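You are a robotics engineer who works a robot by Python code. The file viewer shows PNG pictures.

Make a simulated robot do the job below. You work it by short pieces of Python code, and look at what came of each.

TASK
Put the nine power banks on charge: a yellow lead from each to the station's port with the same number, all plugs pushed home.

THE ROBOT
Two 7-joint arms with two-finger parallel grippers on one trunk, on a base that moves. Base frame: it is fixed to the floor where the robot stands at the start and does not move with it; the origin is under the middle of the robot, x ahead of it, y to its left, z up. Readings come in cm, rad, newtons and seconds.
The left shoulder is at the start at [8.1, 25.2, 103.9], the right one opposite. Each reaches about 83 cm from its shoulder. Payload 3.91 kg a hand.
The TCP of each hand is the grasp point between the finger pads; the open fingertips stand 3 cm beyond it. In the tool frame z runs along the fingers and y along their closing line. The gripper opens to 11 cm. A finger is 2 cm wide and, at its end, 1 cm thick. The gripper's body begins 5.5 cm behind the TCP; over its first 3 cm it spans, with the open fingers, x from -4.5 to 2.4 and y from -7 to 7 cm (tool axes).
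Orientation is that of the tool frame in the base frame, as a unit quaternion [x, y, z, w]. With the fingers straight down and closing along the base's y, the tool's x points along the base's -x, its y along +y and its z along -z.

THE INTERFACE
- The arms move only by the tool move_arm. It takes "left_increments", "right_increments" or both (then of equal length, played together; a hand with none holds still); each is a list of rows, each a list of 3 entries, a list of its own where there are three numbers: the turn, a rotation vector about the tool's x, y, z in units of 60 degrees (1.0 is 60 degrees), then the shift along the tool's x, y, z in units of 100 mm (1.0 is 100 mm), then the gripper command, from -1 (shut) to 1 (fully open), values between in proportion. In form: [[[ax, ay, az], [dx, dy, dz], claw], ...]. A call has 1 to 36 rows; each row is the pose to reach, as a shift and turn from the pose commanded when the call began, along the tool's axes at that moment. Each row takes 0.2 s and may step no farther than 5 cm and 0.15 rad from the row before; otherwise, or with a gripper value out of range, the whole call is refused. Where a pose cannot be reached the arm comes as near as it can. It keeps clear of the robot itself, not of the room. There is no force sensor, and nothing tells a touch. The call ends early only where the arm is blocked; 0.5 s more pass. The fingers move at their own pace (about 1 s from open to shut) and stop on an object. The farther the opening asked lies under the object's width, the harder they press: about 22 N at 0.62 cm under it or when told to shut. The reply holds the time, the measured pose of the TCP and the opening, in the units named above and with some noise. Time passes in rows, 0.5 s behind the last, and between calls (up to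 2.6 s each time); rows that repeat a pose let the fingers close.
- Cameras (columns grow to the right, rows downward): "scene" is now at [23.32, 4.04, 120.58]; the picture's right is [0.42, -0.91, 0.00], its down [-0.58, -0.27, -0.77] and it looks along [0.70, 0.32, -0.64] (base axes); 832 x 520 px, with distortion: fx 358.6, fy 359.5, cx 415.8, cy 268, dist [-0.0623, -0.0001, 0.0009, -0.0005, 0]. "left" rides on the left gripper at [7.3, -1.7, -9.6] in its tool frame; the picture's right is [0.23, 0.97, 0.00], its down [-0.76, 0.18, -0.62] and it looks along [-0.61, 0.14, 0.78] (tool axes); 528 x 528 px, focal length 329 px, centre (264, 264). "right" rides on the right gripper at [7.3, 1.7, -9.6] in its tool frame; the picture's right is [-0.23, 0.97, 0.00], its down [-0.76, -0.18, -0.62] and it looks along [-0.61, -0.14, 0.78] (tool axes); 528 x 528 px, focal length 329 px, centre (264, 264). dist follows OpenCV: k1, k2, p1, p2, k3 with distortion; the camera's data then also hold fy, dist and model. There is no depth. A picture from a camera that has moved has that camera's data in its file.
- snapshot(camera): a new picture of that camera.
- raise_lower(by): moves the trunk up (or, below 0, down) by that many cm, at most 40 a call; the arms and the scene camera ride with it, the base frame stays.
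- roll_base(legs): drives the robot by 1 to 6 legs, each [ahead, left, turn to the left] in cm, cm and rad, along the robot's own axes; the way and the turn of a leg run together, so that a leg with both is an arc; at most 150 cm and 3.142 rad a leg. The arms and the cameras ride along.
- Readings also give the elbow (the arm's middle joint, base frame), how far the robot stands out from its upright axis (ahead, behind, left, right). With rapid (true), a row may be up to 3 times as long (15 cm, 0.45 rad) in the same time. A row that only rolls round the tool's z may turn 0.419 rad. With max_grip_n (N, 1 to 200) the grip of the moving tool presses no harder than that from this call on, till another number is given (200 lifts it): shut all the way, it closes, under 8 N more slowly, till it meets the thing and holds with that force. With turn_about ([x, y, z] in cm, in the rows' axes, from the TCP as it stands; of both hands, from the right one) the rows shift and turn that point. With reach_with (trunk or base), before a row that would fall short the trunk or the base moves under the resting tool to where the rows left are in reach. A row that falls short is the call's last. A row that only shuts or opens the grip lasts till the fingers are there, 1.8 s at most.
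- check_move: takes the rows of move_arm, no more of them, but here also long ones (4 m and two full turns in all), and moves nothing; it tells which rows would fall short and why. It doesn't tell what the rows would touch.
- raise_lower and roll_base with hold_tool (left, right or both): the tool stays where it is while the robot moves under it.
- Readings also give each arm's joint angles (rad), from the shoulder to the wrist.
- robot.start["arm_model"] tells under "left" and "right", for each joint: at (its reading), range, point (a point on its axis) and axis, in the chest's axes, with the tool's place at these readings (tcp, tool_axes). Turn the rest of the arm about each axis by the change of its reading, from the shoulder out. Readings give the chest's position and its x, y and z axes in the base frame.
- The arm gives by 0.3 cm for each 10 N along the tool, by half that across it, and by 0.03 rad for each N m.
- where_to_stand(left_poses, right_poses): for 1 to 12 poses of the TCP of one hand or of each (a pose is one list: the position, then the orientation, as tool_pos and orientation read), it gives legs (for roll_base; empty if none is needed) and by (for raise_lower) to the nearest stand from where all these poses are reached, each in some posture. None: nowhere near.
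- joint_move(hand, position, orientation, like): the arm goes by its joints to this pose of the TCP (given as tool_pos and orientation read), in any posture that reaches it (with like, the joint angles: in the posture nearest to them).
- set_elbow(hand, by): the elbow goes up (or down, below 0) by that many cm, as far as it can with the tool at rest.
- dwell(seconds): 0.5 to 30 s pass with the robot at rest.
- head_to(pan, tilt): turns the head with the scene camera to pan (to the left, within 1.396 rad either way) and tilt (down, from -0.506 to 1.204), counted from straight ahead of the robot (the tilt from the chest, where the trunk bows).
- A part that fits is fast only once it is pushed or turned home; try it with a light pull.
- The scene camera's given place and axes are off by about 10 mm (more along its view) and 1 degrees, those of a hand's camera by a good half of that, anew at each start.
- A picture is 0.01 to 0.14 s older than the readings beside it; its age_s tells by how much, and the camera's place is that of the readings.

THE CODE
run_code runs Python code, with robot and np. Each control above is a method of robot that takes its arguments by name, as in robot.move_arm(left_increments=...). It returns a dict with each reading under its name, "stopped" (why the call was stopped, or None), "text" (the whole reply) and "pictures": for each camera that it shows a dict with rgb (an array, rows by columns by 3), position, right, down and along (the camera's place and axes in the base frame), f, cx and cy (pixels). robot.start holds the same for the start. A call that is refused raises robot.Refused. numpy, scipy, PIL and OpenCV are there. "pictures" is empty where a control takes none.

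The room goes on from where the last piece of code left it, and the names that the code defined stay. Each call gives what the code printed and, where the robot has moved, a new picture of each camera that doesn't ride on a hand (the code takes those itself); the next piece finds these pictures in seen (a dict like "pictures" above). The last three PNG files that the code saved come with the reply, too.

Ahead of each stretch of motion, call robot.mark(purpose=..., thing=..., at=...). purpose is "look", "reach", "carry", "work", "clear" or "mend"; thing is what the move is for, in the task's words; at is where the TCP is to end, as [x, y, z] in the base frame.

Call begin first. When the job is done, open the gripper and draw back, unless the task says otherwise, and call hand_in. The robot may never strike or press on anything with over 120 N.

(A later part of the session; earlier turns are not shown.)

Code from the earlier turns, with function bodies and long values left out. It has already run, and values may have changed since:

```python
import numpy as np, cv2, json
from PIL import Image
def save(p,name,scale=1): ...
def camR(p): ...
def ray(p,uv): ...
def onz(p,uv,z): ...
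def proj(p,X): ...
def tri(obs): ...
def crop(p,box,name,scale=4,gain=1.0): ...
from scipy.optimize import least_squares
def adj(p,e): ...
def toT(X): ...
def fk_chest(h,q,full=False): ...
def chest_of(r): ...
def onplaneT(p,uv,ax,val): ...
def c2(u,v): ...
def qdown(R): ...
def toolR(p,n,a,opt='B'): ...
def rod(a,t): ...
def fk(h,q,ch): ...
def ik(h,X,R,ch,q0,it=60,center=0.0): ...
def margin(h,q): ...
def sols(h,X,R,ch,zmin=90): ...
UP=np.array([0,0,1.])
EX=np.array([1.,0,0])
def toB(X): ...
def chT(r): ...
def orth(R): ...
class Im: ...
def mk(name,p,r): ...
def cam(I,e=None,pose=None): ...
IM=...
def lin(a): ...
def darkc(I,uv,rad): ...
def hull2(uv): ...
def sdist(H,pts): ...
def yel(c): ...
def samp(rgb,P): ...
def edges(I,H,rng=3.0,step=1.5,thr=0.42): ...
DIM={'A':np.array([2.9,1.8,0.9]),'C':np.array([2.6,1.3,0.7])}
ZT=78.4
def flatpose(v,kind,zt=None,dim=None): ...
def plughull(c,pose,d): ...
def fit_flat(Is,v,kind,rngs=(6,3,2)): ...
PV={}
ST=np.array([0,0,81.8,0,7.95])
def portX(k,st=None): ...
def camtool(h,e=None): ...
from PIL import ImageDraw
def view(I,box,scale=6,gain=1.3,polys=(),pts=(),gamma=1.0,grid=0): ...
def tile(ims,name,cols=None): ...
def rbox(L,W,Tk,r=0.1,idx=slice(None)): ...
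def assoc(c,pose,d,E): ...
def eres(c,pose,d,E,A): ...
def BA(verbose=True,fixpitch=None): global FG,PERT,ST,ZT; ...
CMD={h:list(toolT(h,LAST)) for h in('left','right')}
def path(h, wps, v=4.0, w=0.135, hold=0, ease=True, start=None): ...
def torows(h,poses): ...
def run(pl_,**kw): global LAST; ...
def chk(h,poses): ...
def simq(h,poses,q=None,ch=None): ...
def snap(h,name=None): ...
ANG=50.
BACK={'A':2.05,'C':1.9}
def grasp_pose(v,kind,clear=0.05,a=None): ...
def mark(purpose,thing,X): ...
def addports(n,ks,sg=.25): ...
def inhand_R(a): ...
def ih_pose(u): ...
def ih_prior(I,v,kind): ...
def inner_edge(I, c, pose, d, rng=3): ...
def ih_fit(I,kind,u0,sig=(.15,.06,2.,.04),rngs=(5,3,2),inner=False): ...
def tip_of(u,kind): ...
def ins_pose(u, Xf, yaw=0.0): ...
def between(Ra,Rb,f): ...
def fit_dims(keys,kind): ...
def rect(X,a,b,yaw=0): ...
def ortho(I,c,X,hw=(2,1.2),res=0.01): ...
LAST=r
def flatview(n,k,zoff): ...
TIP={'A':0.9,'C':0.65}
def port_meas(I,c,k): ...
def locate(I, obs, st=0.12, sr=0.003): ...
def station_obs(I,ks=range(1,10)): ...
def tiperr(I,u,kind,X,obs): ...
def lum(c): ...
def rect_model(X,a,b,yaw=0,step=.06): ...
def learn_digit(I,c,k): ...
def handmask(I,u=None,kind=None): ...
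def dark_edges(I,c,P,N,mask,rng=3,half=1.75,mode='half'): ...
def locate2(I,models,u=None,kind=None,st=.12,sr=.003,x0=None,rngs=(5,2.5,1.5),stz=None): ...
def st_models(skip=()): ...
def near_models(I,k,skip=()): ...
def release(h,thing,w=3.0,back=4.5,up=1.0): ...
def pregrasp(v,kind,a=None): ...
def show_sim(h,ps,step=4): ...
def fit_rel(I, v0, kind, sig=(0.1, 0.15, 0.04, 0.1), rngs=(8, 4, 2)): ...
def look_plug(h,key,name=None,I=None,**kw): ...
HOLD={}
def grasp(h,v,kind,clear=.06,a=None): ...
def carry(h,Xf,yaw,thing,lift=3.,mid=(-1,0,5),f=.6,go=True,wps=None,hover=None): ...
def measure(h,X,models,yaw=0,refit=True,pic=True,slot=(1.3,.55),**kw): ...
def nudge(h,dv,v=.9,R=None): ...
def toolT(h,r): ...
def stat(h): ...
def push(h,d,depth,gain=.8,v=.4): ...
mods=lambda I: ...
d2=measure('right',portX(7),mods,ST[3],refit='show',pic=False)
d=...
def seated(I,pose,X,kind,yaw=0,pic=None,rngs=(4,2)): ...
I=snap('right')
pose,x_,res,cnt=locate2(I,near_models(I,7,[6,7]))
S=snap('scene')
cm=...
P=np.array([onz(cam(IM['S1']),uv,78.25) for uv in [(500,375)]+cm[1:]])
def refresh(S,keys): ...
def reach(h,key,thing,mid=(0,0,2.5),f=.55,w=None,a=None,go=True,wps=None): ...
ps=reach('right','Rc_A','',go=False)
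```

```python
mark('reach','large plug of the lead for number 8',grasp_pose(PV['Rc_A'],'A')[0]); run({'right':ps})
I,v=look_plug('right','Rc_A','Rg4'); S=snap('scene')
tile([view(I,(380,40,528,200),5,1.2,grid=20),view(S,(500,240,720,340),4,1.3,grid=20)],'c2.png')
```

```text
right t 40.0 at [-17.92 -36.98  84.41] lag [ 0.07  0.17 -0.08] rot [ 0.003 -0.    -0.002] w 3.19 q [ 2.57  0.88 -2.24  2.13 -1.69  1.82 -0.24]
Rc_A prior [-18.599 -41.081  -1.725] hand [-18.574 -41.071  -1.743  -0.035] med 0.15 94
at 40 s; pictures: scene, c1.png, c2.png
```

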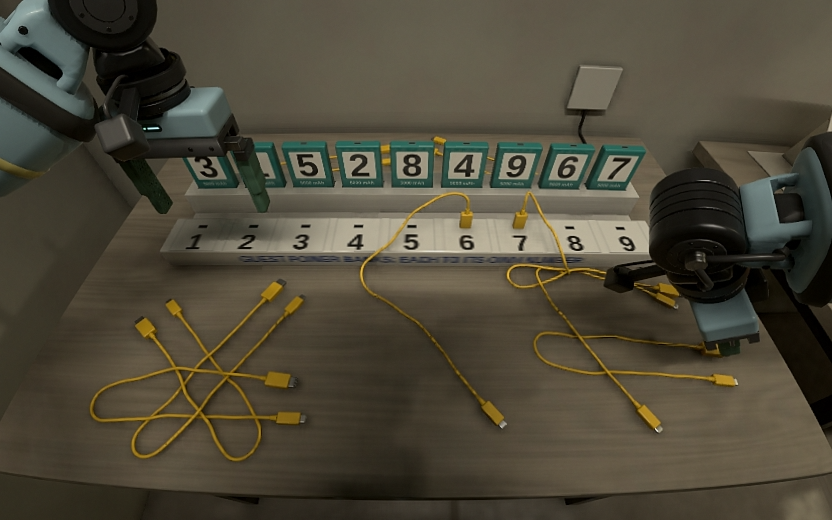

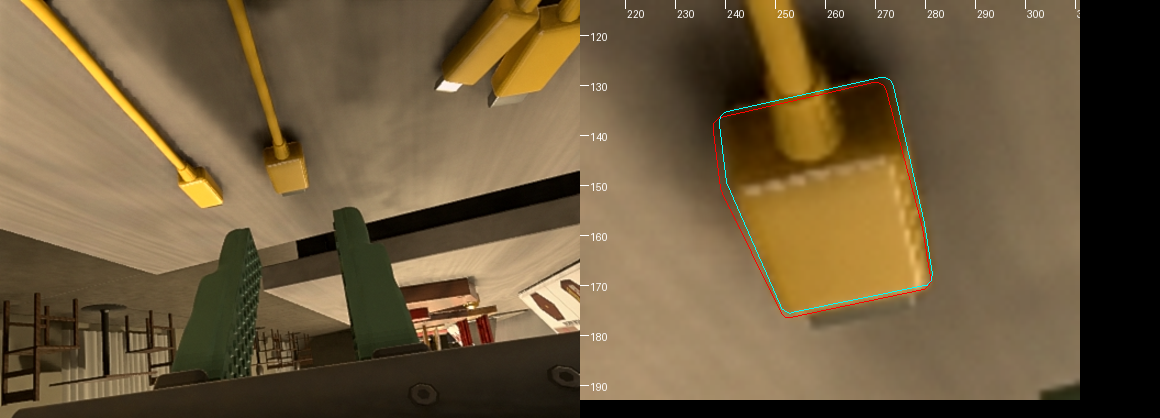

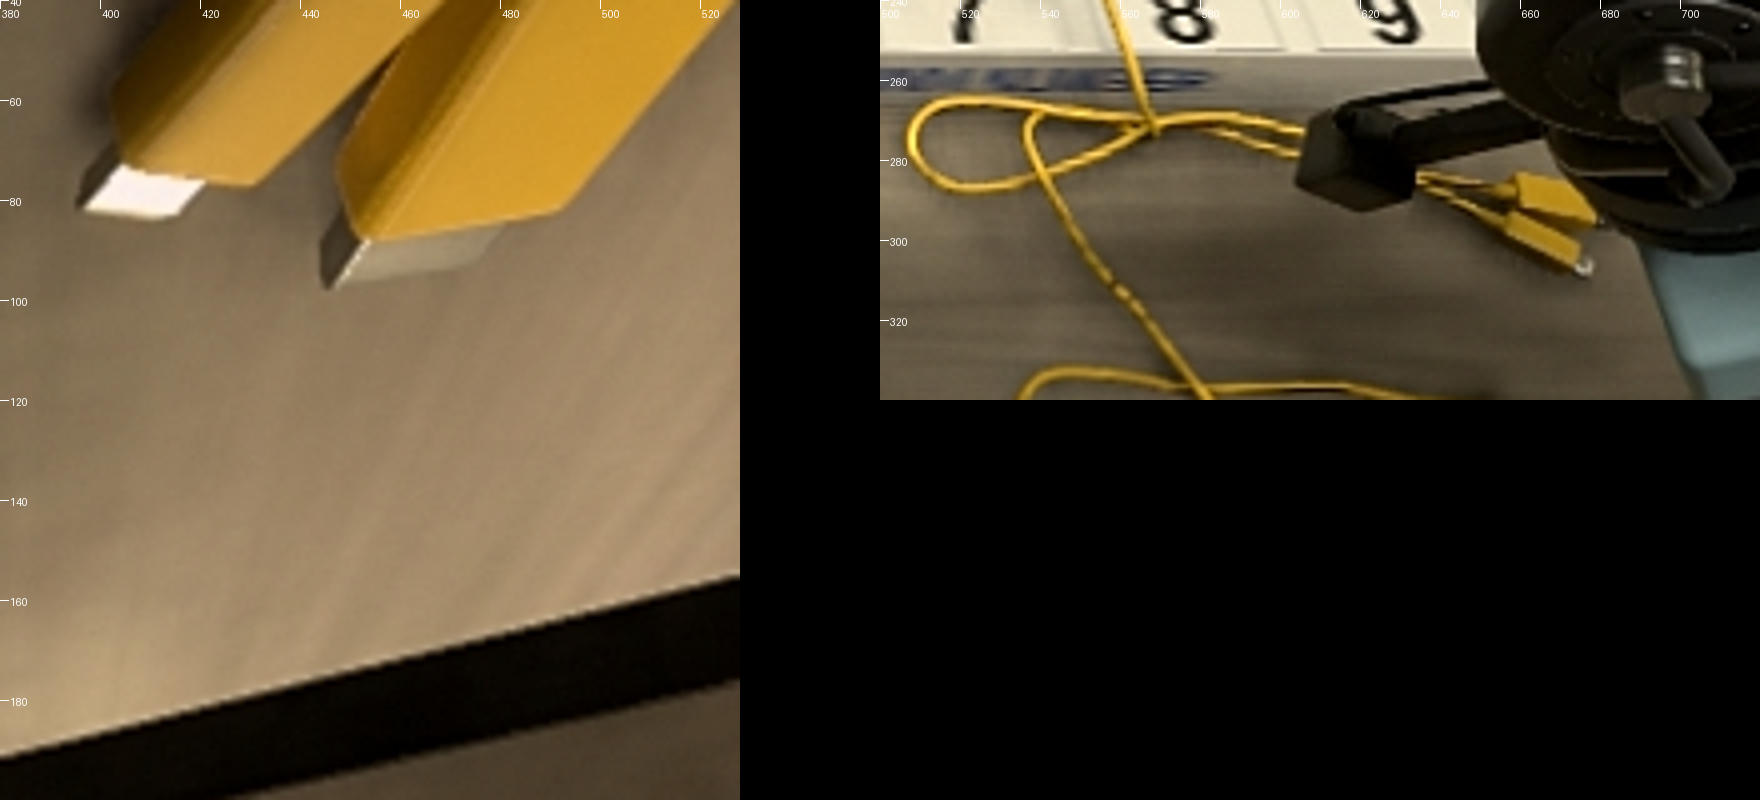

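```python
IM['S3']=S
grasp('right',v,'A')
assert 1.5<LAST['right_width']<1.75
carry('right',portX(8),ST[3],'large plug of lead 8 to station port 8',mid=(-2,0,4.5))
PLUG={6,7}
d=measure('right',portX(8),lambda I:near_models(I,8,PLUG),ST[3])
```

```text
right t 41.6 at [-18.1  -37.89  81.08] lag [-0.05  0.1  -0.  ] rot [0.002 0.001 0.001] w 1.63 q [ 2.5   0.88 -2.26  2.11 -1.75  1.78 -0.22]
in hand [ 3.219 -2.638 50.08   0.   ] lateral 0.08
rows 19 max err 0.0 min margin 0.12 max dq 0.14 end q [ 2.01  0.98 -1.55  2.15 -2.54  1.25  1.34] el [-31. -51. 101.] wr [-17. -24.  99.] | every row is in reach
right t 45.9 at [ -1.9  -24.36  87.12] lag [0.07 0.09 0.07] rot [-0.001 -0.003  0.001] w 1.62 q [ 2.3   0.96 -1.88  2.15 -2.51  1.15  1.49]
u [ 3.228 -2.561 50.448  0.004] change [0.009 0.077 0.368 0.004] med 0.22 95
corr [-0.072 -0.028  0.07   0.     0.     0.   ] med 0.18 [31, 48, 69, 90, 52] 
  TIP-PORT [0.024 0.056 1.636] axis [-0.004 -0.    -1.   ] yaw 0.001
at 46 s; pictures: scene, c1.png
```

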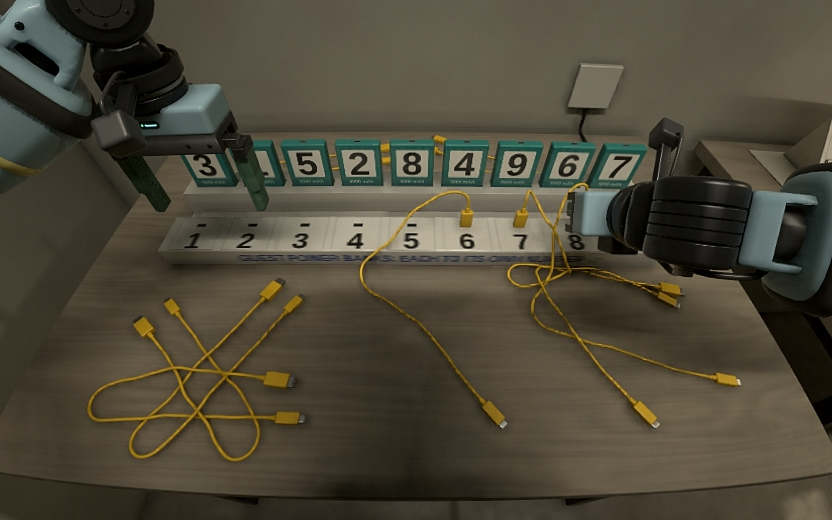

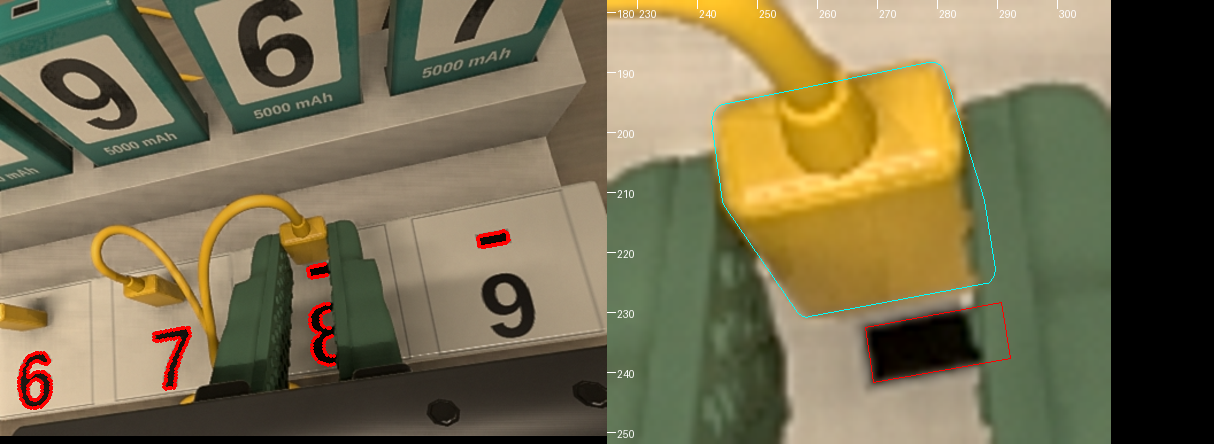

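```python
learn_digit(HOLD['right']['Il'],cam(HOLD['right']['Il'],pose=HOLD['right']['pose']),9)
YB={'right':.03,'left':.0}
def insert(h,X,models,yaw,thing,d,slot=(1.3,.55),first=.8,over=.85,tol=(.06,.11),**kw):
    H=HOLD[h]; kind=H['kind']; L=TIP[kind]; b=np.array([0,YB[h],0])
    if d[2]>.4:
        nudge(h,-(d-b)+[0,0,.22]); d=measure(h,X,models,yaw,slot=slot,**kw)
    for _ in range(2):
        e=d-b
        if abs(e[0])<=tol[0] and abs(e[1])<=tol[1]: break
        nudge(h,[-.75*e[0],-.65*e[1],0]); d=measure(h,X,models,yaw,slot=slot,**kw)
    e=d-b
    if abs(e[0])>tol[0] or abs(e[1])>tol[1]: print('NOT ALIGNED'); return False
    mark('work',thing,ins_pose(H['u'],X,yaw)[0])
    push(h,e,first); d=measure(h,X,models,yaw,refit='show',slot=slot,**kw)
    if d[2]>-.17: print('NOT ENTERED'); return False
    nudge(h,[0,0,-(L+over-first)],v=.45); d=measure(h,X,models,yaw,refit='show',slot=slot,**kw); lag=H['pose'][0][2]-CMD[h][0][2]; print('lag',round(lag,2))
    if d[2]>-L+.16 or lag<.7: print('CHECK DEPTH'); return False
    nudge(h,[0,0,lag+.1],v=.6); d2=measure(h,X,models,yaw,refit='show',slot=slot,**kw)
    ok=d2[2]<d[2]+.05; print('HOME' if ok else 'CAME BACK',d[2].round(3),d2[2].round(3)); return ok
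ok=insert('right',portX(8),lambda I:near_models(I,8,PLUG),ST[3],'large plug of lead 8 into station port 8',d)
```

```text
right t 46.9 at [ -1.9  -24.34  85.61] lag [ 0.09  0.14 -0.02] rot [-0.002 -0.     0.001] w 1.62 q [ 2.27  0.96 -1.88  2.15 -2.55  1.14  1.5 ]
u [ 3.235 -2.571 50.306  0.006] change [ 0.007 -0.01  -0.141  0.002] med 0.23 98
corr [-0.017 -0.055  0.168  0.001 -0.     0.001] med 0.18 [17, 48, 69, 61, 56, 93] 
  TIP-PORT [0.08  0.047 0.214] axis [-0.004 -0.002 -1.   ] yaw 0.002
right t 47.3 at [ -1.95 -24.47  85.69] lag [0.1  0.02 0.05] rot [-0.003 -0.001  0.002] w 1.62 q [ 2.27  0.96 -1.88  2.15 -2.55  1.14  1.5 ]
u [ 3.238 -2.572 50.294  0.004] change [ 0.003 -0.001 -0.013 -0.002] med 0.23 98
corr [-0.068  0.088  0.095  0.001 -0.     0.001] med 0.16 [16, 48, 69, 63, 56, 93] 
  TIP-PORT [-0.018  0.065  0.216] axis [-0.003 -0.002 -1.   ] yaw 0.003
right t 48.4 at [ -2.04 -24.35  85.09] lag [0.   0.17 0.47] rot [-0.003 -0.011  0.001] w 1.62 q [ 2.24  0.96 -1.88  2.15 -2.58  1.14  1.52]
u [ 3.246 -2.524 51.58   0.002] change [ 0.008  0.048  1.287 -0.003] med 0.31 92
corr [-0.036 -0.064  0.104  0.001  0.    -0.   ] med 0.17 [0, 48, 69, 58, 93] 
  TIP-PORT [-0.025  0.029 -0.349] axis [ 0.008 -0.002 -1.   ] yaw 0.001
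right t 49.4 at [ -2.05 -24.42  84.69] lag [-0.01  0.1   1.03] rot [-0.002 -0.025 -0.   ] w 1.62 q [ 2.24  0.96 -1.9   2.15 -2.62  1.13  1.55]
u [ 3.242 -2.556 50.805  0.001] change [ 0.004  0.016  0.512 -0.003] med 0.23 94
corr [-0.064 -0.002 -0.011  0.002  0.     0.   ] med 0.18 [0, 48, 69, 60, 93] 
  TIP-PORT [-0.013  0.025 -0.822] axis [ 0.021  0.    -1.   ] yaw -0.0
lag 1.02
right t 50.6 at [ -2.05 -24.43  84.71] lag [-0.01  0.08 -0.07] rot [-0.001  0.001  0.003] w 1.62 q [ 2.24  0.96 -1.9   2.14 -2.58  1.13  1.52]
u [ 3.243 -2.558 50.648  0.   ] change [ 0.005  0.014  0.355 -0.004] med 0.25 93
corr [ 0.024  0.001  0.034  0.001  0.    -0.001] med 0.17 [0, 48, 69, 61, 93] 
  TIP-PORT [-0.026  0.023 -0.823] axis [-0.005  0.    -1.   ] yaw 0.002
HOME -0.822 -0.823
at 51 s; pictures: scene, c1.png
```

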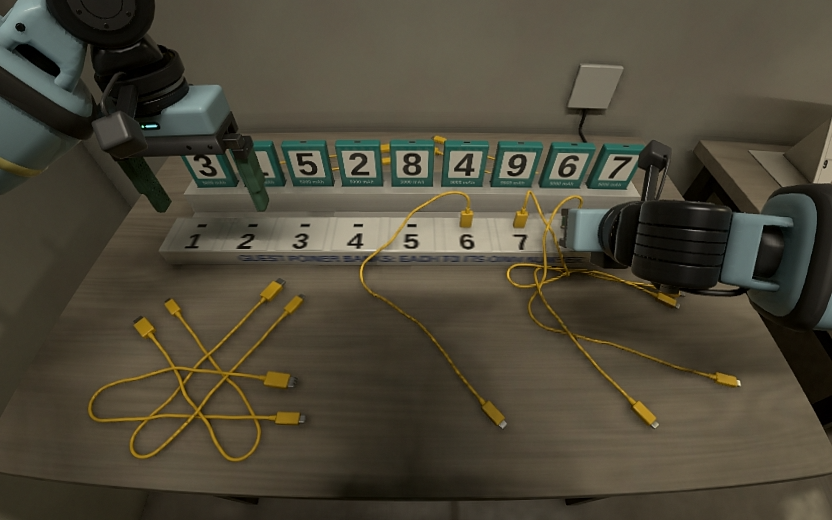

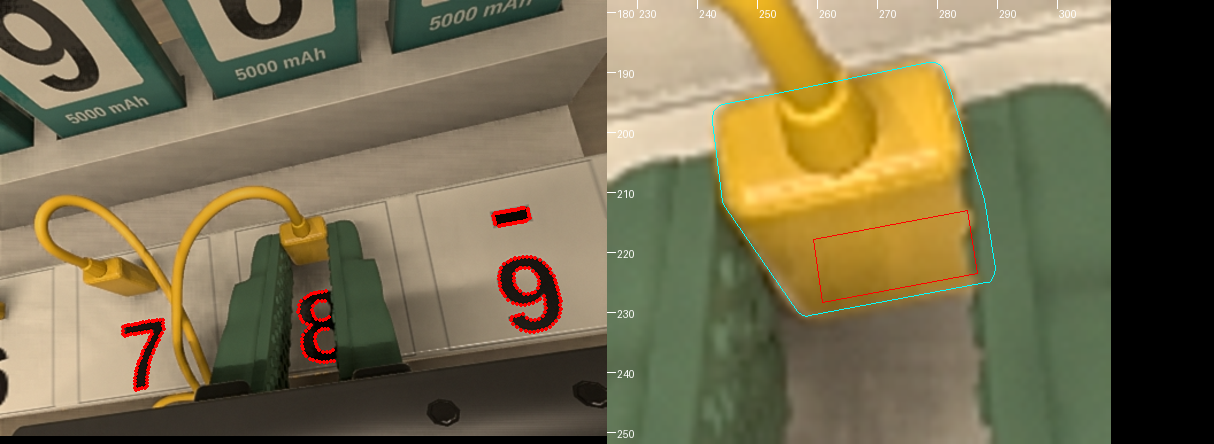

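```python
release('right','large plug in port 8'); PLUG.add(8)
I=snap('right'); pose,x_,res,cnt=locate2(I,near_models(I,8,PLUG))
for k in(7,8): print('seat',k,seated(I,pose,portX(k),'A',ST[3])[0])
def guess(S,front,rear,kind):
    c=cam(S); A=onz(c,front,ZT+DIM[kind][2]*.9);B=onz(c,rear,ZT+DIM[kind][2]*.9); d=A-B; az=np.arctan2(d[1],d[0]); m=(A+B)/2
    return np.r_[m[:2]+DIM[kind][0]/2*np.array([np.cos(az),np.sin(az)]),az]
S=IM['S3']; PV['Rb_A']=guess(S,(677,290),(660,286),'A'); PV['Rb_C']=guess(S,(673,304),(658,295),'C')
for k in('Rb_A','Rb_C'):
    v,Es,e=fit_flat([S,IM['Rg4']],PV[k],k[-1],(4,3,2)); print(k,PV[k],v,e); PV[k]=v
def topview(I,c0,half=(6,6),z=None,res=.03,keys=(),extra=(),gain=1.3,pose=None):
    z=ZT+.5 if z is None else z; o=ortho(I,cam(I) if pose is None else cam(I,pose=pose),np.array([c0[0],c0[1],z]),half,res); im=Image.fromarray(np.clip(o*gain,0,255).astype(np.uint8)); d=ImageDraw.Draw(im)
    f=lambda P:[((c0[1]+half[0]-p[1])/res,(c0[0]+half[1]-p[0])/res) for p in P]
    for k in keys:
        X,R=flatpose(PV[k],k[-1]); L,W,_=DIM[k[-1]]; q=f(X+np.array([[0,W/2,0],[0,-W/2,0],[-L,-W/2,0],[-L,W/2,0]])@R.T); d.line(q+q[:1],fill='red')
    for P in extra: q=f(P); d.line(q+q[:1],fill='cyan')
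    st=2 if half[0]<10 else 5
    for y in range(int(np.ceil((c0[1]-half[0])/st))*st,int(c0[1]+half[0]),st): u=f([(0,y)])[0][0]; d.line([(u,0),(u,8)],fill='white'); d.text((u+2,6),str(y))
    for x_ in range(int(np.ceil((c0[0]-half[1])/st))*st,int(c0[0]+half[1]),st): v=f([(x_,0)])[0][1]; d.line([(0,v),(8,v)],fill='white'); d.text((10,v-5),str(x_))
    return im
S4=snap('scene')
tile([topview(S,(-10,-35),(7,5),res=.025,keys=['Rb_A','Rb_C']),topview(S4,(-10,-35),(7,5),res=.025,keys=['Rb_A','Rb_C']),topview(IM['Rg4'],(-10,-35),(7,5),res=.025,keys=['Rb_A','Rb_C'])],'c1.png')
```

```text
right t 51.9 at [ -5.51 -24.3   88.71] lag [-0.02  0.2   0.04] rot [0.    0.001 0.004] w 2.99 q [ 2.32  1.02 -1.87  2.29 -2.5   1.23  1.51]
seat 7 [ 0.004  0.05  -0.001]
seat 8 [ 0.012  0.023 -0.002]
Rb_A [ -9.164 -38.958  -1.869] [ -9.314 -38.856  -1.828] 0.3821380691426433
Rb_C [-11.554 -37.277  -2.332] [-11.409 -37.309  -2.183] 0.3836994195183557
at 52 s; pictures: scene, c1.png
```

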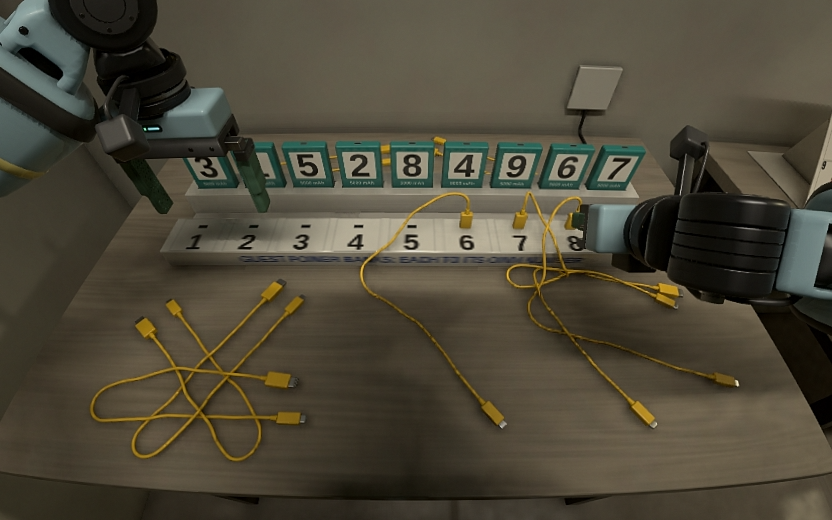

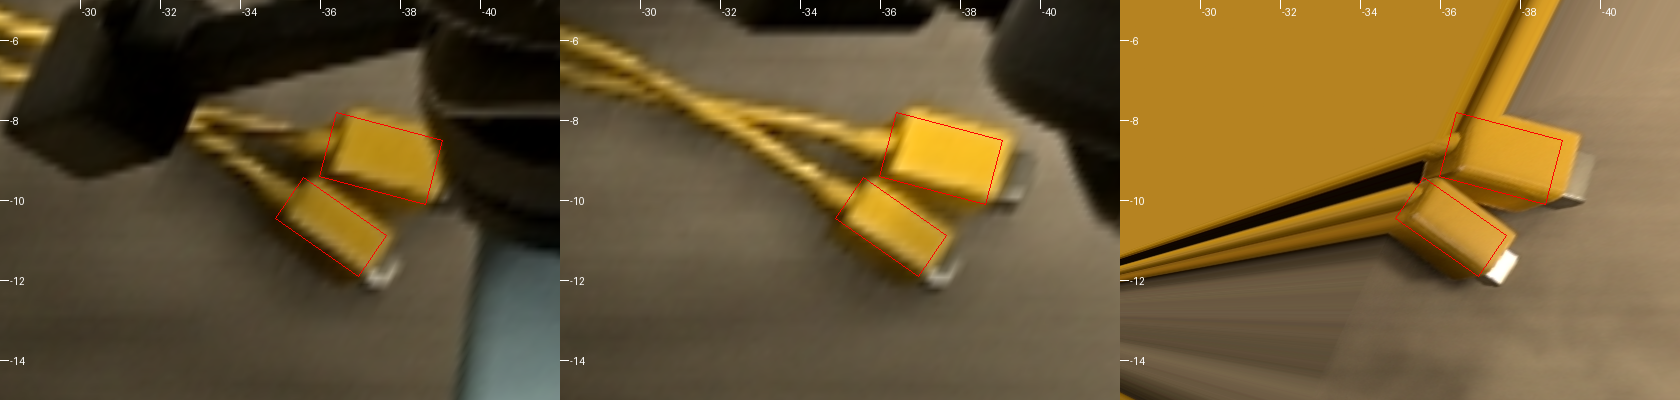

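```python
def grasp_pose(v,kind,clear=0.05,a=None,back=None):
    a=ANG if a is None else a
    p=np.array([np.cos(v[2]),np.sin(v[2]),0]); R=toolR(p,UP,a)
    bk=(BACK[kind]+2*(np.sin(np.radians(a))-np.sin(np.radians(50)))*.8) if back is None else back
    c1=np.array([v[0],v[1],ZT+clear])-bk*p
    return c1-R@np.array([1,0,3.]),R
PV['Rb_A']=PV['Rb_A']+np.array([-.04,-.15,0])
Xs,Rg=grasp_pose(PV['Rb_A'],'A',.15,60,back=-.2); Xp=Xs+[0,0,2.2]; X0,R0_=CMD['right']
print('camera at grasp',grasp_pose(PV['Rb_A'],'A',.05,60)[0]+Rg@[7.3,1.75,-9.9])
ps=path('right',[((X0+Xp)/2+[-2,0,3],between(R0_,Rg,.55),2.4),(Xp,Rg,2.05)]); show_sim('right',ps)
for p_ in ps[::3]: print((p_[0]+p_[1]@[7.3,1.75,-10.5]).round(1),(p_[0]+p_[1]@[0,0,3]).round(1))
```

```text
camera at grasp [ -4.072 -25.799  86.151]
rows 16 max err 0.0 min margin 0.23 max dq 0.18 end q [ 2.37  0.88 -1.99  1.76 -1.72  1.77 -0.47] el [-29. -49. 108.] wr [ -7. -29. 100.] | every row is in reach
[ -8.7 -26.3 101.2] [ -3.6 -24.8  86.7]
[ -7.6 -26.7 101.9] [ -6.1 -27.3  86.5]
[ -6.2 -26.7 101.2] [ -8.1 -30.2  86.3]
[ -4.7 -26.7  98.9] [ -9.  -33.6  85.8]
[ -4.2 -27.1  93.5] [ -9.5 -37.4  83.2]
[ -4.6 -27.8  89. ] [ -9.6 -40.   80.9]
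at 52 s; pictures: scene
```

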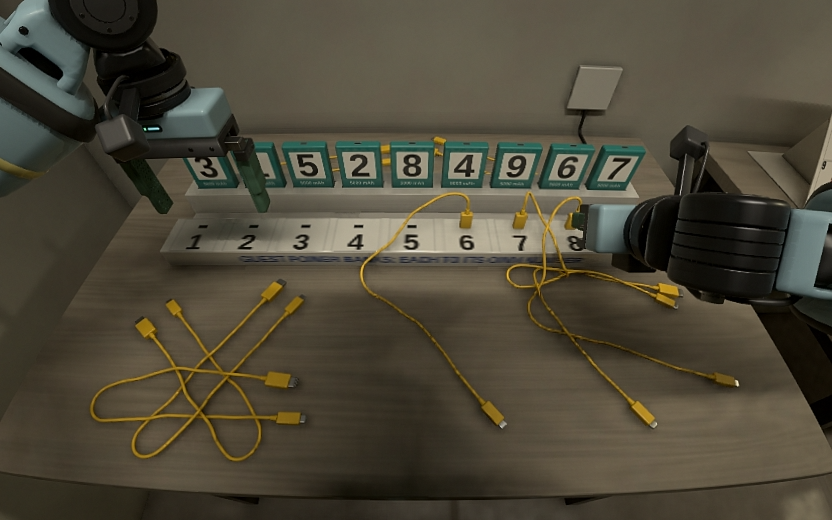

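```python
mark('reach','large plug of the lead for number 9',grasp_pose(PV['Rb_A'],'A',a=60)[0]); run({'right':ps})
I,v=look_plug('right','Rb_A','Rg5',sig=(.15,.15,.06,.08)); vc,_,e=fit_rel(I,PV['Rb_C'],'C',sig=(.15,.15,.08,.08)); print(vc,e)
PV['Rb_C']=vc[:3]; PV['Rb_A']=v[:3]
Xs,Rg=grasp_pose(v,'A',.15+v[3],60,back=-.2)
def foot(X,R,w,hh=.7):
    out=[]
    for s in(-1,1):
        c1=X+R@[1,0,3]; p=R[:,2].copy();p[2]=0;p/=np.linalg.norm(p); a=np.arcsin(-R[2,2]); y=R[:,1]*s
        out.append(np.array([c1+y*(w/2+t)+p*l for t,l in((0,-hh/np.tan(a)),(1.1,-hh/np.tan(a)),(1.1,hh*np.tan(a)),(0,hh*np.tan(a)))]))
    return out
tile([topview(I,(-10,-37),(5,4),res=.02,keys=['Rb_A','Rb_C'],extra=foot(Xs,Rg,2.05,.55),z=ZT+.7)],'c2.png')
```

```text
right t 55.6 at [ -9.32 -38.52  83.58] lag [-0.08  0.07  0.05] rot [-0.002  0.001 -0.004] w 2.1 q [ 2.48  0.85 -2.13  1.76 -1.65  1.7  -0.46]
Rb_A prior [ -9.354 -39.006  -1.828] hand [ -9.248 -38.843  -1.808   0.051] med 0.24 155
[-11.308 -37.283  -2.177   0.158] 0.573207790030021
at 56 s; pictures: scene, c1.png, c2.png
```

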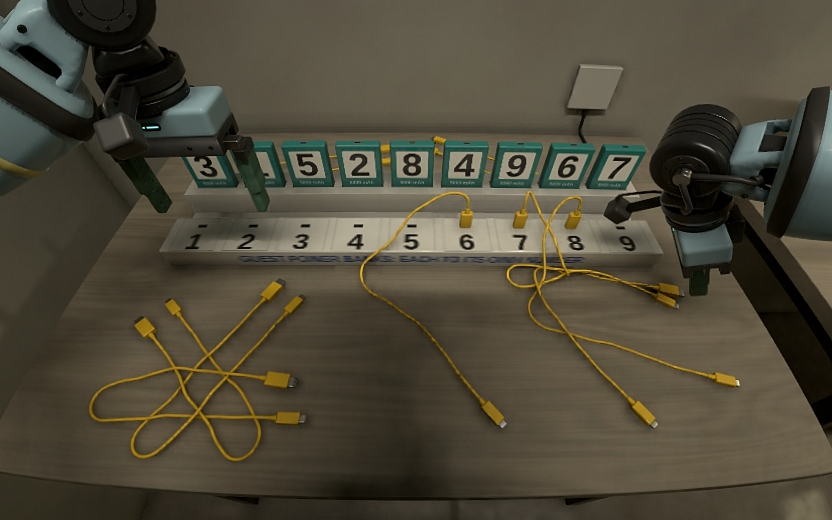

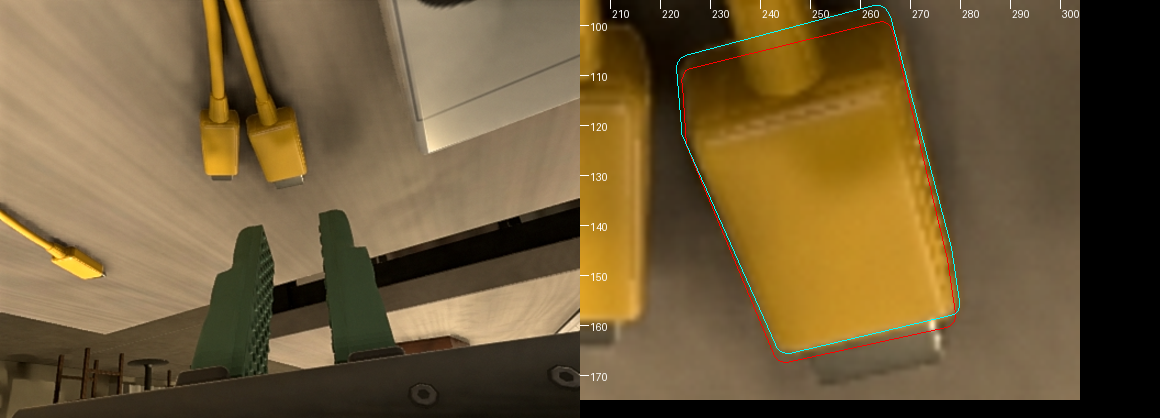

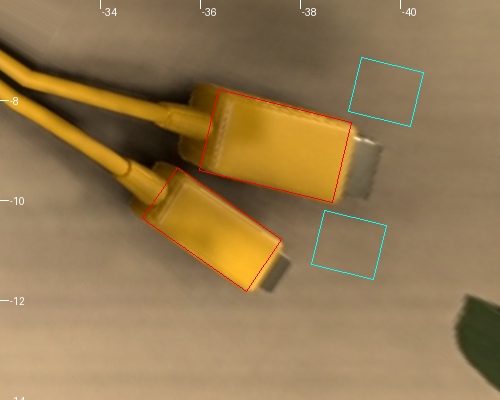

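```python
gp=lambda bk,cl=.15: grasp_pose(v,'A',cl+.02,60,back=bk)[0]
ps=path('right',[(gp(-.1,.9),Rg,2.05),(gp(.1),Rg,2.05)],v=1.6)
ps+=path('right',[(gp(.5),Rg,3.2),(gp(1.2),Rg,4.0),(gp(2.35,.08),Rg,4.2)],v=.55,start=ps[-1],ease=False)
run({'right':ps}); I=snap('right')
v2,E,e=fit_rel(I,v,'A',sig=(.08,.1,.05,.08)); print(v,v2,e)
tile([view(I,(100,50,430,330),2.2,1.2,polys=[(plughull(cam(I),flatpose(v2,'A',ZT+v2[3]),DIM['A']),'cyan')]),topview(I,(-10,-36),(6,5),res=.02,keys=['Rb_A'],extra=foot(*CMD['right'],1.65,.7),z=ZT+.7)],'c1.png')
```

```text
right t 57.5 at [ -8.52 -35.86  81.23] lag [ 0.03  0.08 -0.05] rot [-0.004  0.005  0.003] w 4.13 q [ 2.42  0.77 -2.13  1.73 -1.66  1.66 -0.42]
[ -9.248 -38.843  -1.808   0.051] [ -9.069 -38.538  -1.831   0.024] 0.3174262698600028
at 58 s; pictures: scene, c1.png
```

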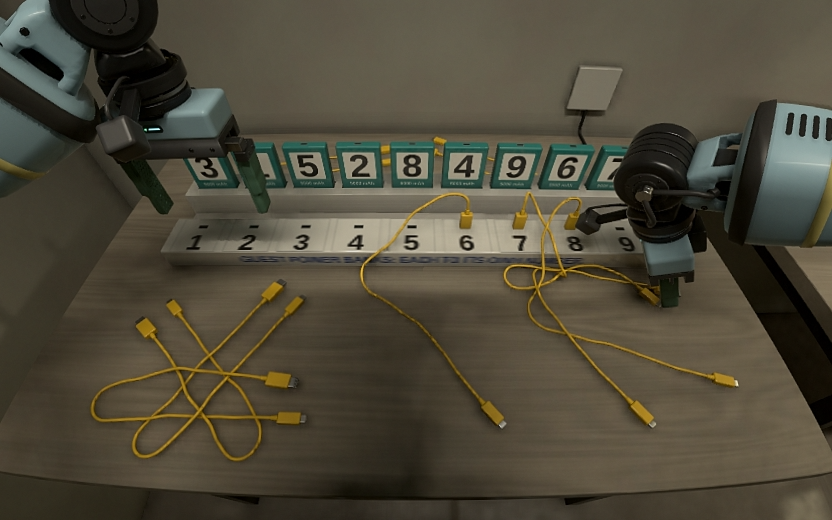

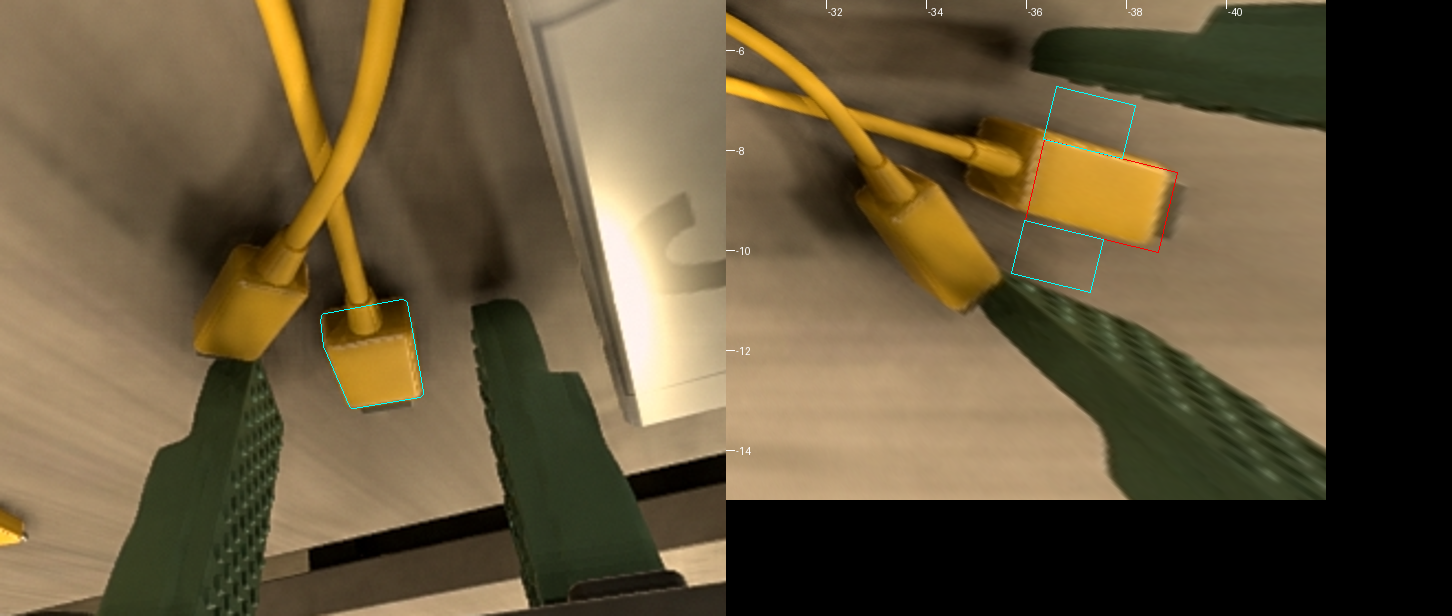

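```python
Xg,Rg=grasp_pose(v2,'A',.06+v2[3],60,back=2.2)
run({'right':[(Xg,Rg,3.4),(Xg,Rg,0.)]}); I=snap('right')
def set_hold(h,I,v,kind):
    X,R=flatpose(v,kind,ZT+v[3]); x=inhand_R(ANG).T@(I.R.T@(X-I.T)); p=I.R.T@R[:,0]; u=np.array([x[0],x[2],np.degrees(np.arctan2(-p[0],p[2])),0.])
    HOLD[h]=dict(u=u,kind=kind,I=I); print('in hand',u,'lateral',round(x[1],2))
set_hold('right',I,v2,'A'); assert 1.5<LAST['right_width']<1.75
Xh,Rh=ins_pose(HOLD['right']['u'],portX(9)+[0.1,0,2.4],ST[3])
mark('carry','large plug of lead 9 to station port 9',ins_pose(HOLD['right']['u'],portX(9),ST[3])[0])
ps=path('right',[(Xg+[-2.5,.3,1.8],Rg,None),(Xg+[-6.5,1.8,4.5],between(Rg,Rh,.12),None),(Xg+[-7,3,8],between(Rg,Rh,.35),None)],v=2.5); show_sim('right',ps)
run({'right':ps}); I2=snap('right'); S=snap('scene')
tile([view(I,(100,50,430,330),1.6,1.2,polys=[(plughull(camtool('right'),ih_pose(HOLD['right']['u']),DIM['A']),'cyan')]),view(I2,(0,0,528,380),1.2,1.2),view(S,(490,180,720,360),2.6,1.3)],'c1.png')
```

```text
right t 58.7 at [ -8.28 -35.81  81.26] lag [ 0.06 -0.01  0.  ] rot [-0.004 -0.    -0.001] w 1.61 q [ 2.41  0.76 -2.12  1.71 -1.64  1.66 -0.4 ]
in hand [ 3.266 -2.242 59.773  0.   ] lateral -0.06
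rows 9 max err 0.0 min margin 0.24 max dq 0.11 end q [ 2.31  1.18 -1.62  2.24 -1.72  1.65  0.17] el [-37. -55. 106.] wr [-19. -30. 108.] | every row is in reach
right t 61.0 at [-15.29 -32.78  89.21] lag [ 0.05  0.02 -0.06] rot [-0.005 -0.003  0.001] w 1.61 q [ 2.63  1.15 -1.98  2.24 -1.66  1.52  0.19]
at 61 s; pictures: scene, c1.png
```

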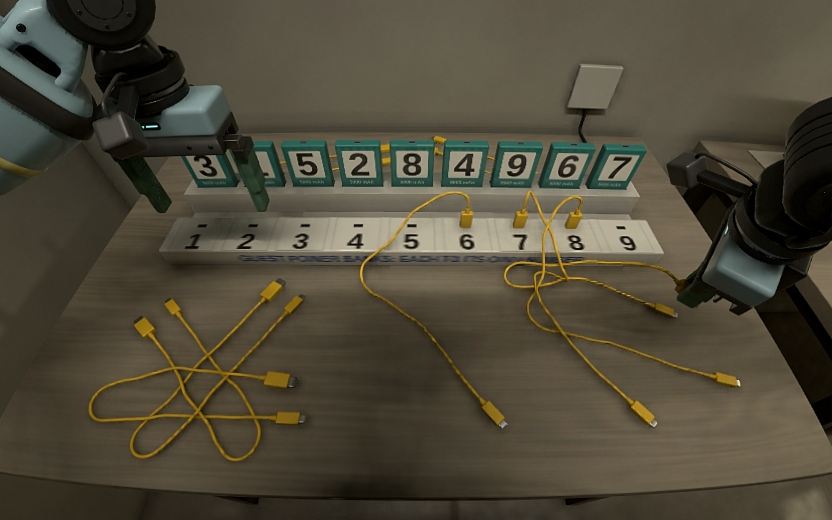

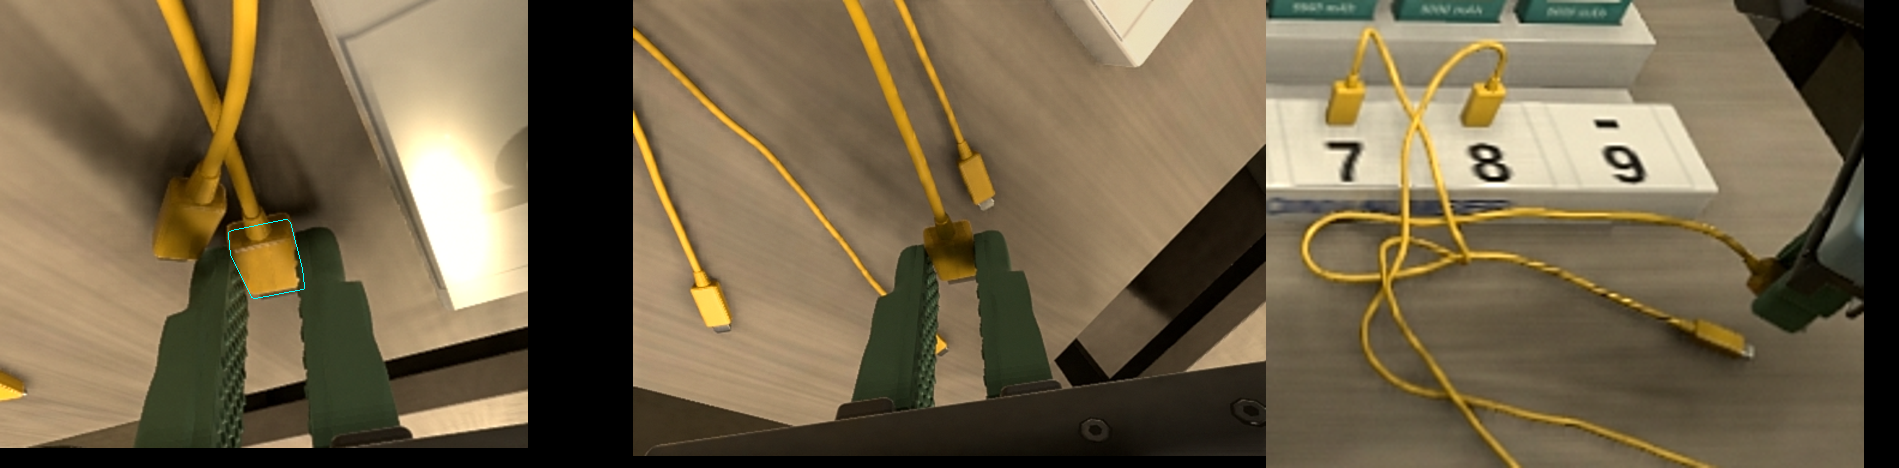

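```python
IM['S4']=S; PV['Rb_C']=guess(S,(672,313),(656,306),'C'); refresh(S,['Rb_C'])
PV['Rc_C']=guess(S,(735,382),(718,378),'C'); PV['Ra_C']=guess(S,(651,421),(636,404),'C'); refresh(S,['Rc_C','Ra_C','M_C'])
carry('right',portX(9),ST[3],'large plug of lead 9 to station port 9',wps=lambda X0,R0_,Xh,Rh:[((X0+Xh)/2+[0,0,1.5],between(R0_,Rh,.6),None)])
d=measure('right',portX(9),lambda I:near_models(I,9,PLUG),ST[3])
```

```text
Rb_C [-13.052 -36.318  -2.122] -> [-12.932 -36.405  -2.065] 0.27 35
Rc_C [-22.977 -40.46   -1.855] -> [-22.839 -40.499  -1.873] 0.28 41
Ra_C [-27.138 -27.511  -2.635] -> [-26.934 -27.621  -2.498] 0.28 44
M_C [-26.553 -10.394  -2.457] -> [-26.577 -10.386  -2.469] 0.25 42
rows 12 max err 0.0 min margin 0.11 max dq 0.16 end q [ 1.59  1.2  -1.17  2.18 -2.75  1.04  1.22] el [-39. -55.  97.] wr [-19. -32.  96.] | every row is in reach
right t 63.9 at [ -1.99 -32.38  86.71] lag [0.13 0.07 0.04] rot [-0.004 -0.001 -0.003] w 1.61 q [ 2.27  1.2  -1.94  2.18 -2.8   0.96  1.5 ]
u [ 3.211 -2.362 61.094 -0.009] change [-0.055 -0.12   1.321 -0.009] med 0.24 108
corr [-0.124  0.025  0.064  0.001  0.001  0.001] med 0.2 [29, 10, 82, 43] 
  TIP-PORT [0.199 0.088 1.677] axis [-0.023 -0.002 -1.   ] yaw -0.002
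at 64 s; pictures: scene, c1.png
```

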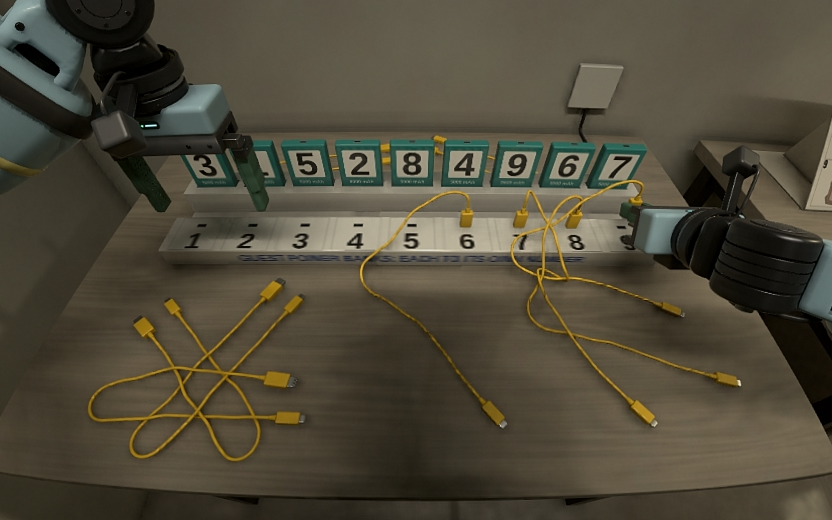

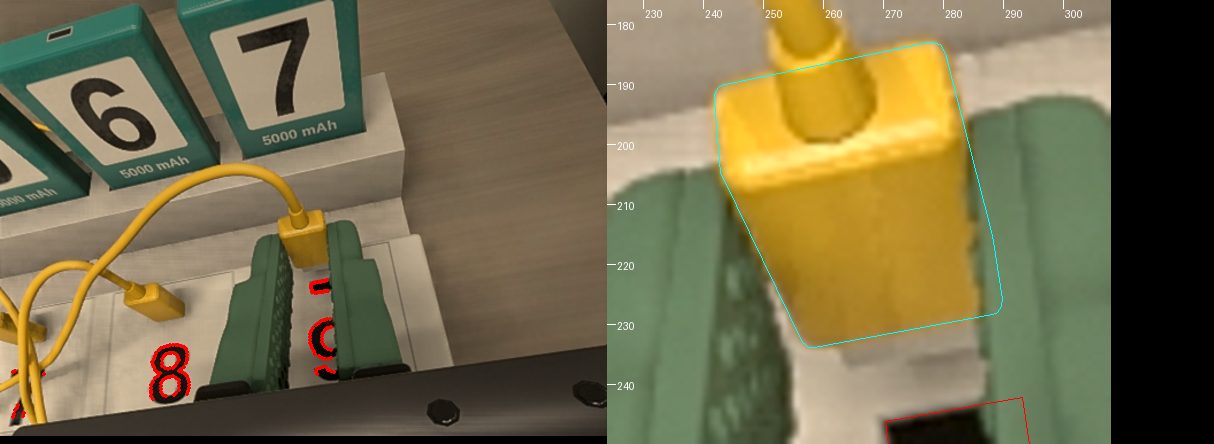

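```python
print(chk('right',path('right',[(CMD['right'][0]+[-.2,0,-3.4],None,None)],v=1)))
ok=insert('right',portX(9),lambda I:near_models(I,9,PLUG),ST[3],'large plug of lead 9 into station port 9',d+[.025,0,0])
```

```text
every row is in reach
right t 64.9 at [ -2.31 -32.47  85.18] lag [ 0.04  0.03 -0.03] rot [-0.003  0.001 -0.002] w 1.61 q [ 2.22  1.2  -1.95  2.18 -2.84  0.95  1.53]
u [ 3.209 -2.362 60.913 -0.008] change [-0.002 -0.    -0.181  0.001] med 0.22 109
corr [-0.121  0.036  0.137 -0.001 -0.001  0.003] med 0.19 [6, 96, 57] 
  TIP-PORT [-0.115  0.007  0.225] axis [-0.02  -0.004 -1.   ] yaw 0.001
right t 65.3 at [ -2.25 -32.46  85.18] lag [ 0.02  0.03 -0.03] rot [-0.003  0.001 -0.   ] w 1.61 q [ 2.22  1.2  -1.95  2.18 -2.84  0.95  1.53]
u [ 3.207 -2.36  60.931 -0.007] change [-0.002  0.002  0.017  0.001] med 0.24 109
corr [-0.078  0.011  0.077  0.001  0.001  0.   ] med 0.15 [17, 96, 58] 
  TIP-PORT [-0.013 -0.004  0.162] axis [-0.022 -0.002 -1.   ] yaw -0.0
right t 66.6 at [ -2.28 -32.34  84.64] lag [-0.03  0.12  0.39] rot [-0.005 -0.01  -0.004] w 1.61 q [ 1.88  1.21 -1.59  2.16 -2.87  0.98  1.42]
u [ 3.204 -2.349 61.267 -0.009] change [-0.003  0.011  0.336 -0.002] med 0.19 102
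corr [-0.033 -0.055  0.043  0.     0.     0.001] med 0.16 [0, 96, 58] 
  TIP-PORT [ 0.036  0.034 -0.38 ] axis [-0.011 -0.005 -1.   ] yaw -0.002
right t 67.8 at [ -2.36 -32.33  84.01] lag [-0.1   0.14  0.7 ] rot [-0.005 -0.02  -0.003] w 1.61 q [ 1.42  1.17 -1.07  2.16 -2.88  1.01  1.23]
u [ 3.201 -2.344 61.4   -0.011] change [-0.006  0.017  0.47  -0.004] med 0.19 100
corr [-0.001 -0.084  0.096  0.     0.     0.001] med 0.14 [0, 96, 62] 
  TIP-PORT [ 0.032  0.024 -0.933] axis [-0.    -0.004 -1.   ] yaw -0.001
lag 0.8
right t 68.7 at [ -2.27 -32.37  84.11] lag [-0.02  0.09 -0.09] rot [-0.004  0.001 -0.002] w 1.61 q [ 1.43  1.17 -1.07  2.16 -2.83  1.03  1.21]
u [ 3.202 -2.344 61.364 -0.011] change [-0.005  0.016  0.434 -0.004] med 0.17 99
corr [-0.02  -0.048  0.061  0.     0.     0.001] med 0.17 [0, 96, 62] 
  TIP-PORT [ 0.018  0.024 -0.926] axis [-0.022 -0.004 -1.   ] yaw -0.001
HOME -0.933 -0.926
at 69 s; pictures: scene, c1.png
```

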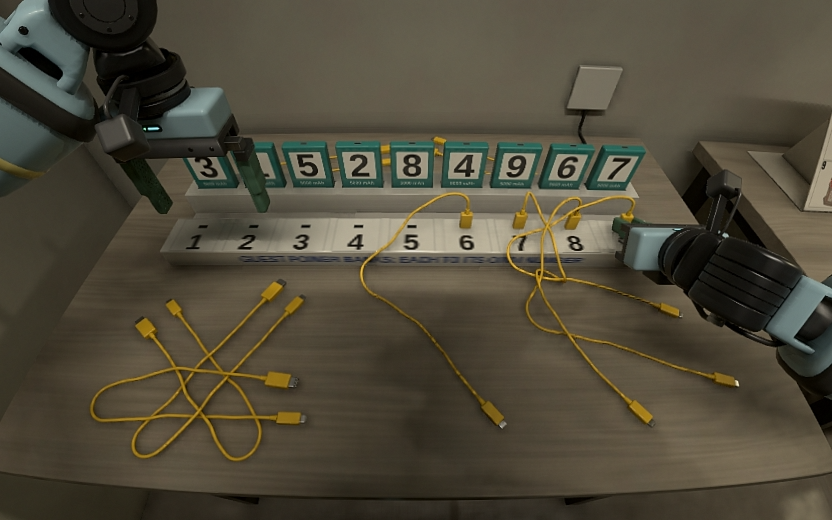

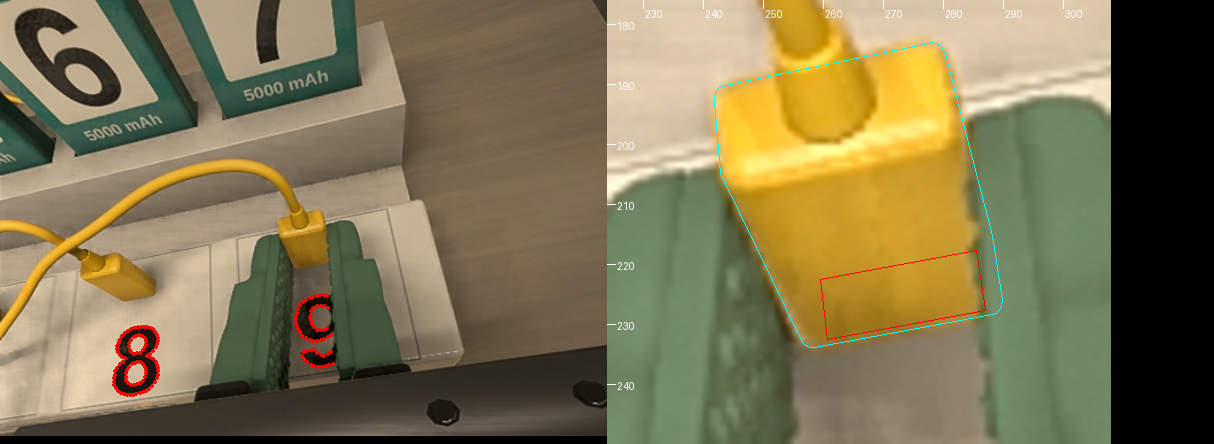

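```python
release('right','large plug in port 9'); PLUG.add(9); print(toT(LAST['right_elbow']))
I=snap('right'); pose,x_,res,cnt=locate2(I,near_models(I,9,PLUG))
for k in(8,9): print('seat',k,seated(I,pose,portX(k),'A',ST[3])[0])
c=cam(IM['S1'])
for n,uv in dict(BL_A=(385.5,148),BL_C=(386,161.5),BR_C=(439.5,139.5),BR_Arear=(436,151),cabL1=(283,163),cabL2=(333,157),cabL3=(335,170),cabR1=(491,158.5),cabR2=(488,173),tableback=(400,133)).items(): print(n,onz(c,uv,78.6 if n[0]=='B' else 78.2))
tile([view(IM['Rg1'],(0,180,200,400),3.2,1.5,gamma=.7,grid=20),view(IM['Rg3'],(0,180,200,400),3.2,1.5,gamma=.7,grid=20)],'c1.png')
```

```text
right t 70.1 at [ -6.19 -32.35  87.38] lag [-0.04  0.1  -0.08] rot [-0.005  0.002 -0.005] w 3.0 q [ 1.44  1.27 -1.02  2.33 -2.77  1.11  1.23]
[-41.626 -56.388  96.85 ]
seat 8 [0.009 0.031 0.004]
seat 9 [0.007 0.018 0.056]
BL_A [25.618  4.952 78.6  ]
BL_C [21.06   4.622 78.6  ]
BR_C [28.758 -6.033 78.6  ]
BR_Arear [24.615 -5.143 78.6  ]
cabL1 [21.346 24.776 78.2  ]
cabL2 [23.182 15.226 78.2  ]
cabL3 [18.969 14.229 78.2  ]
cabR1 [ 22.813 -15.957  78.2  ]
cabR2 [ 18.149 -14.735  78.2  ]
tableback [31.845  2.21  78.2  ]
at 70 s; pictures: scene, c1.png
```

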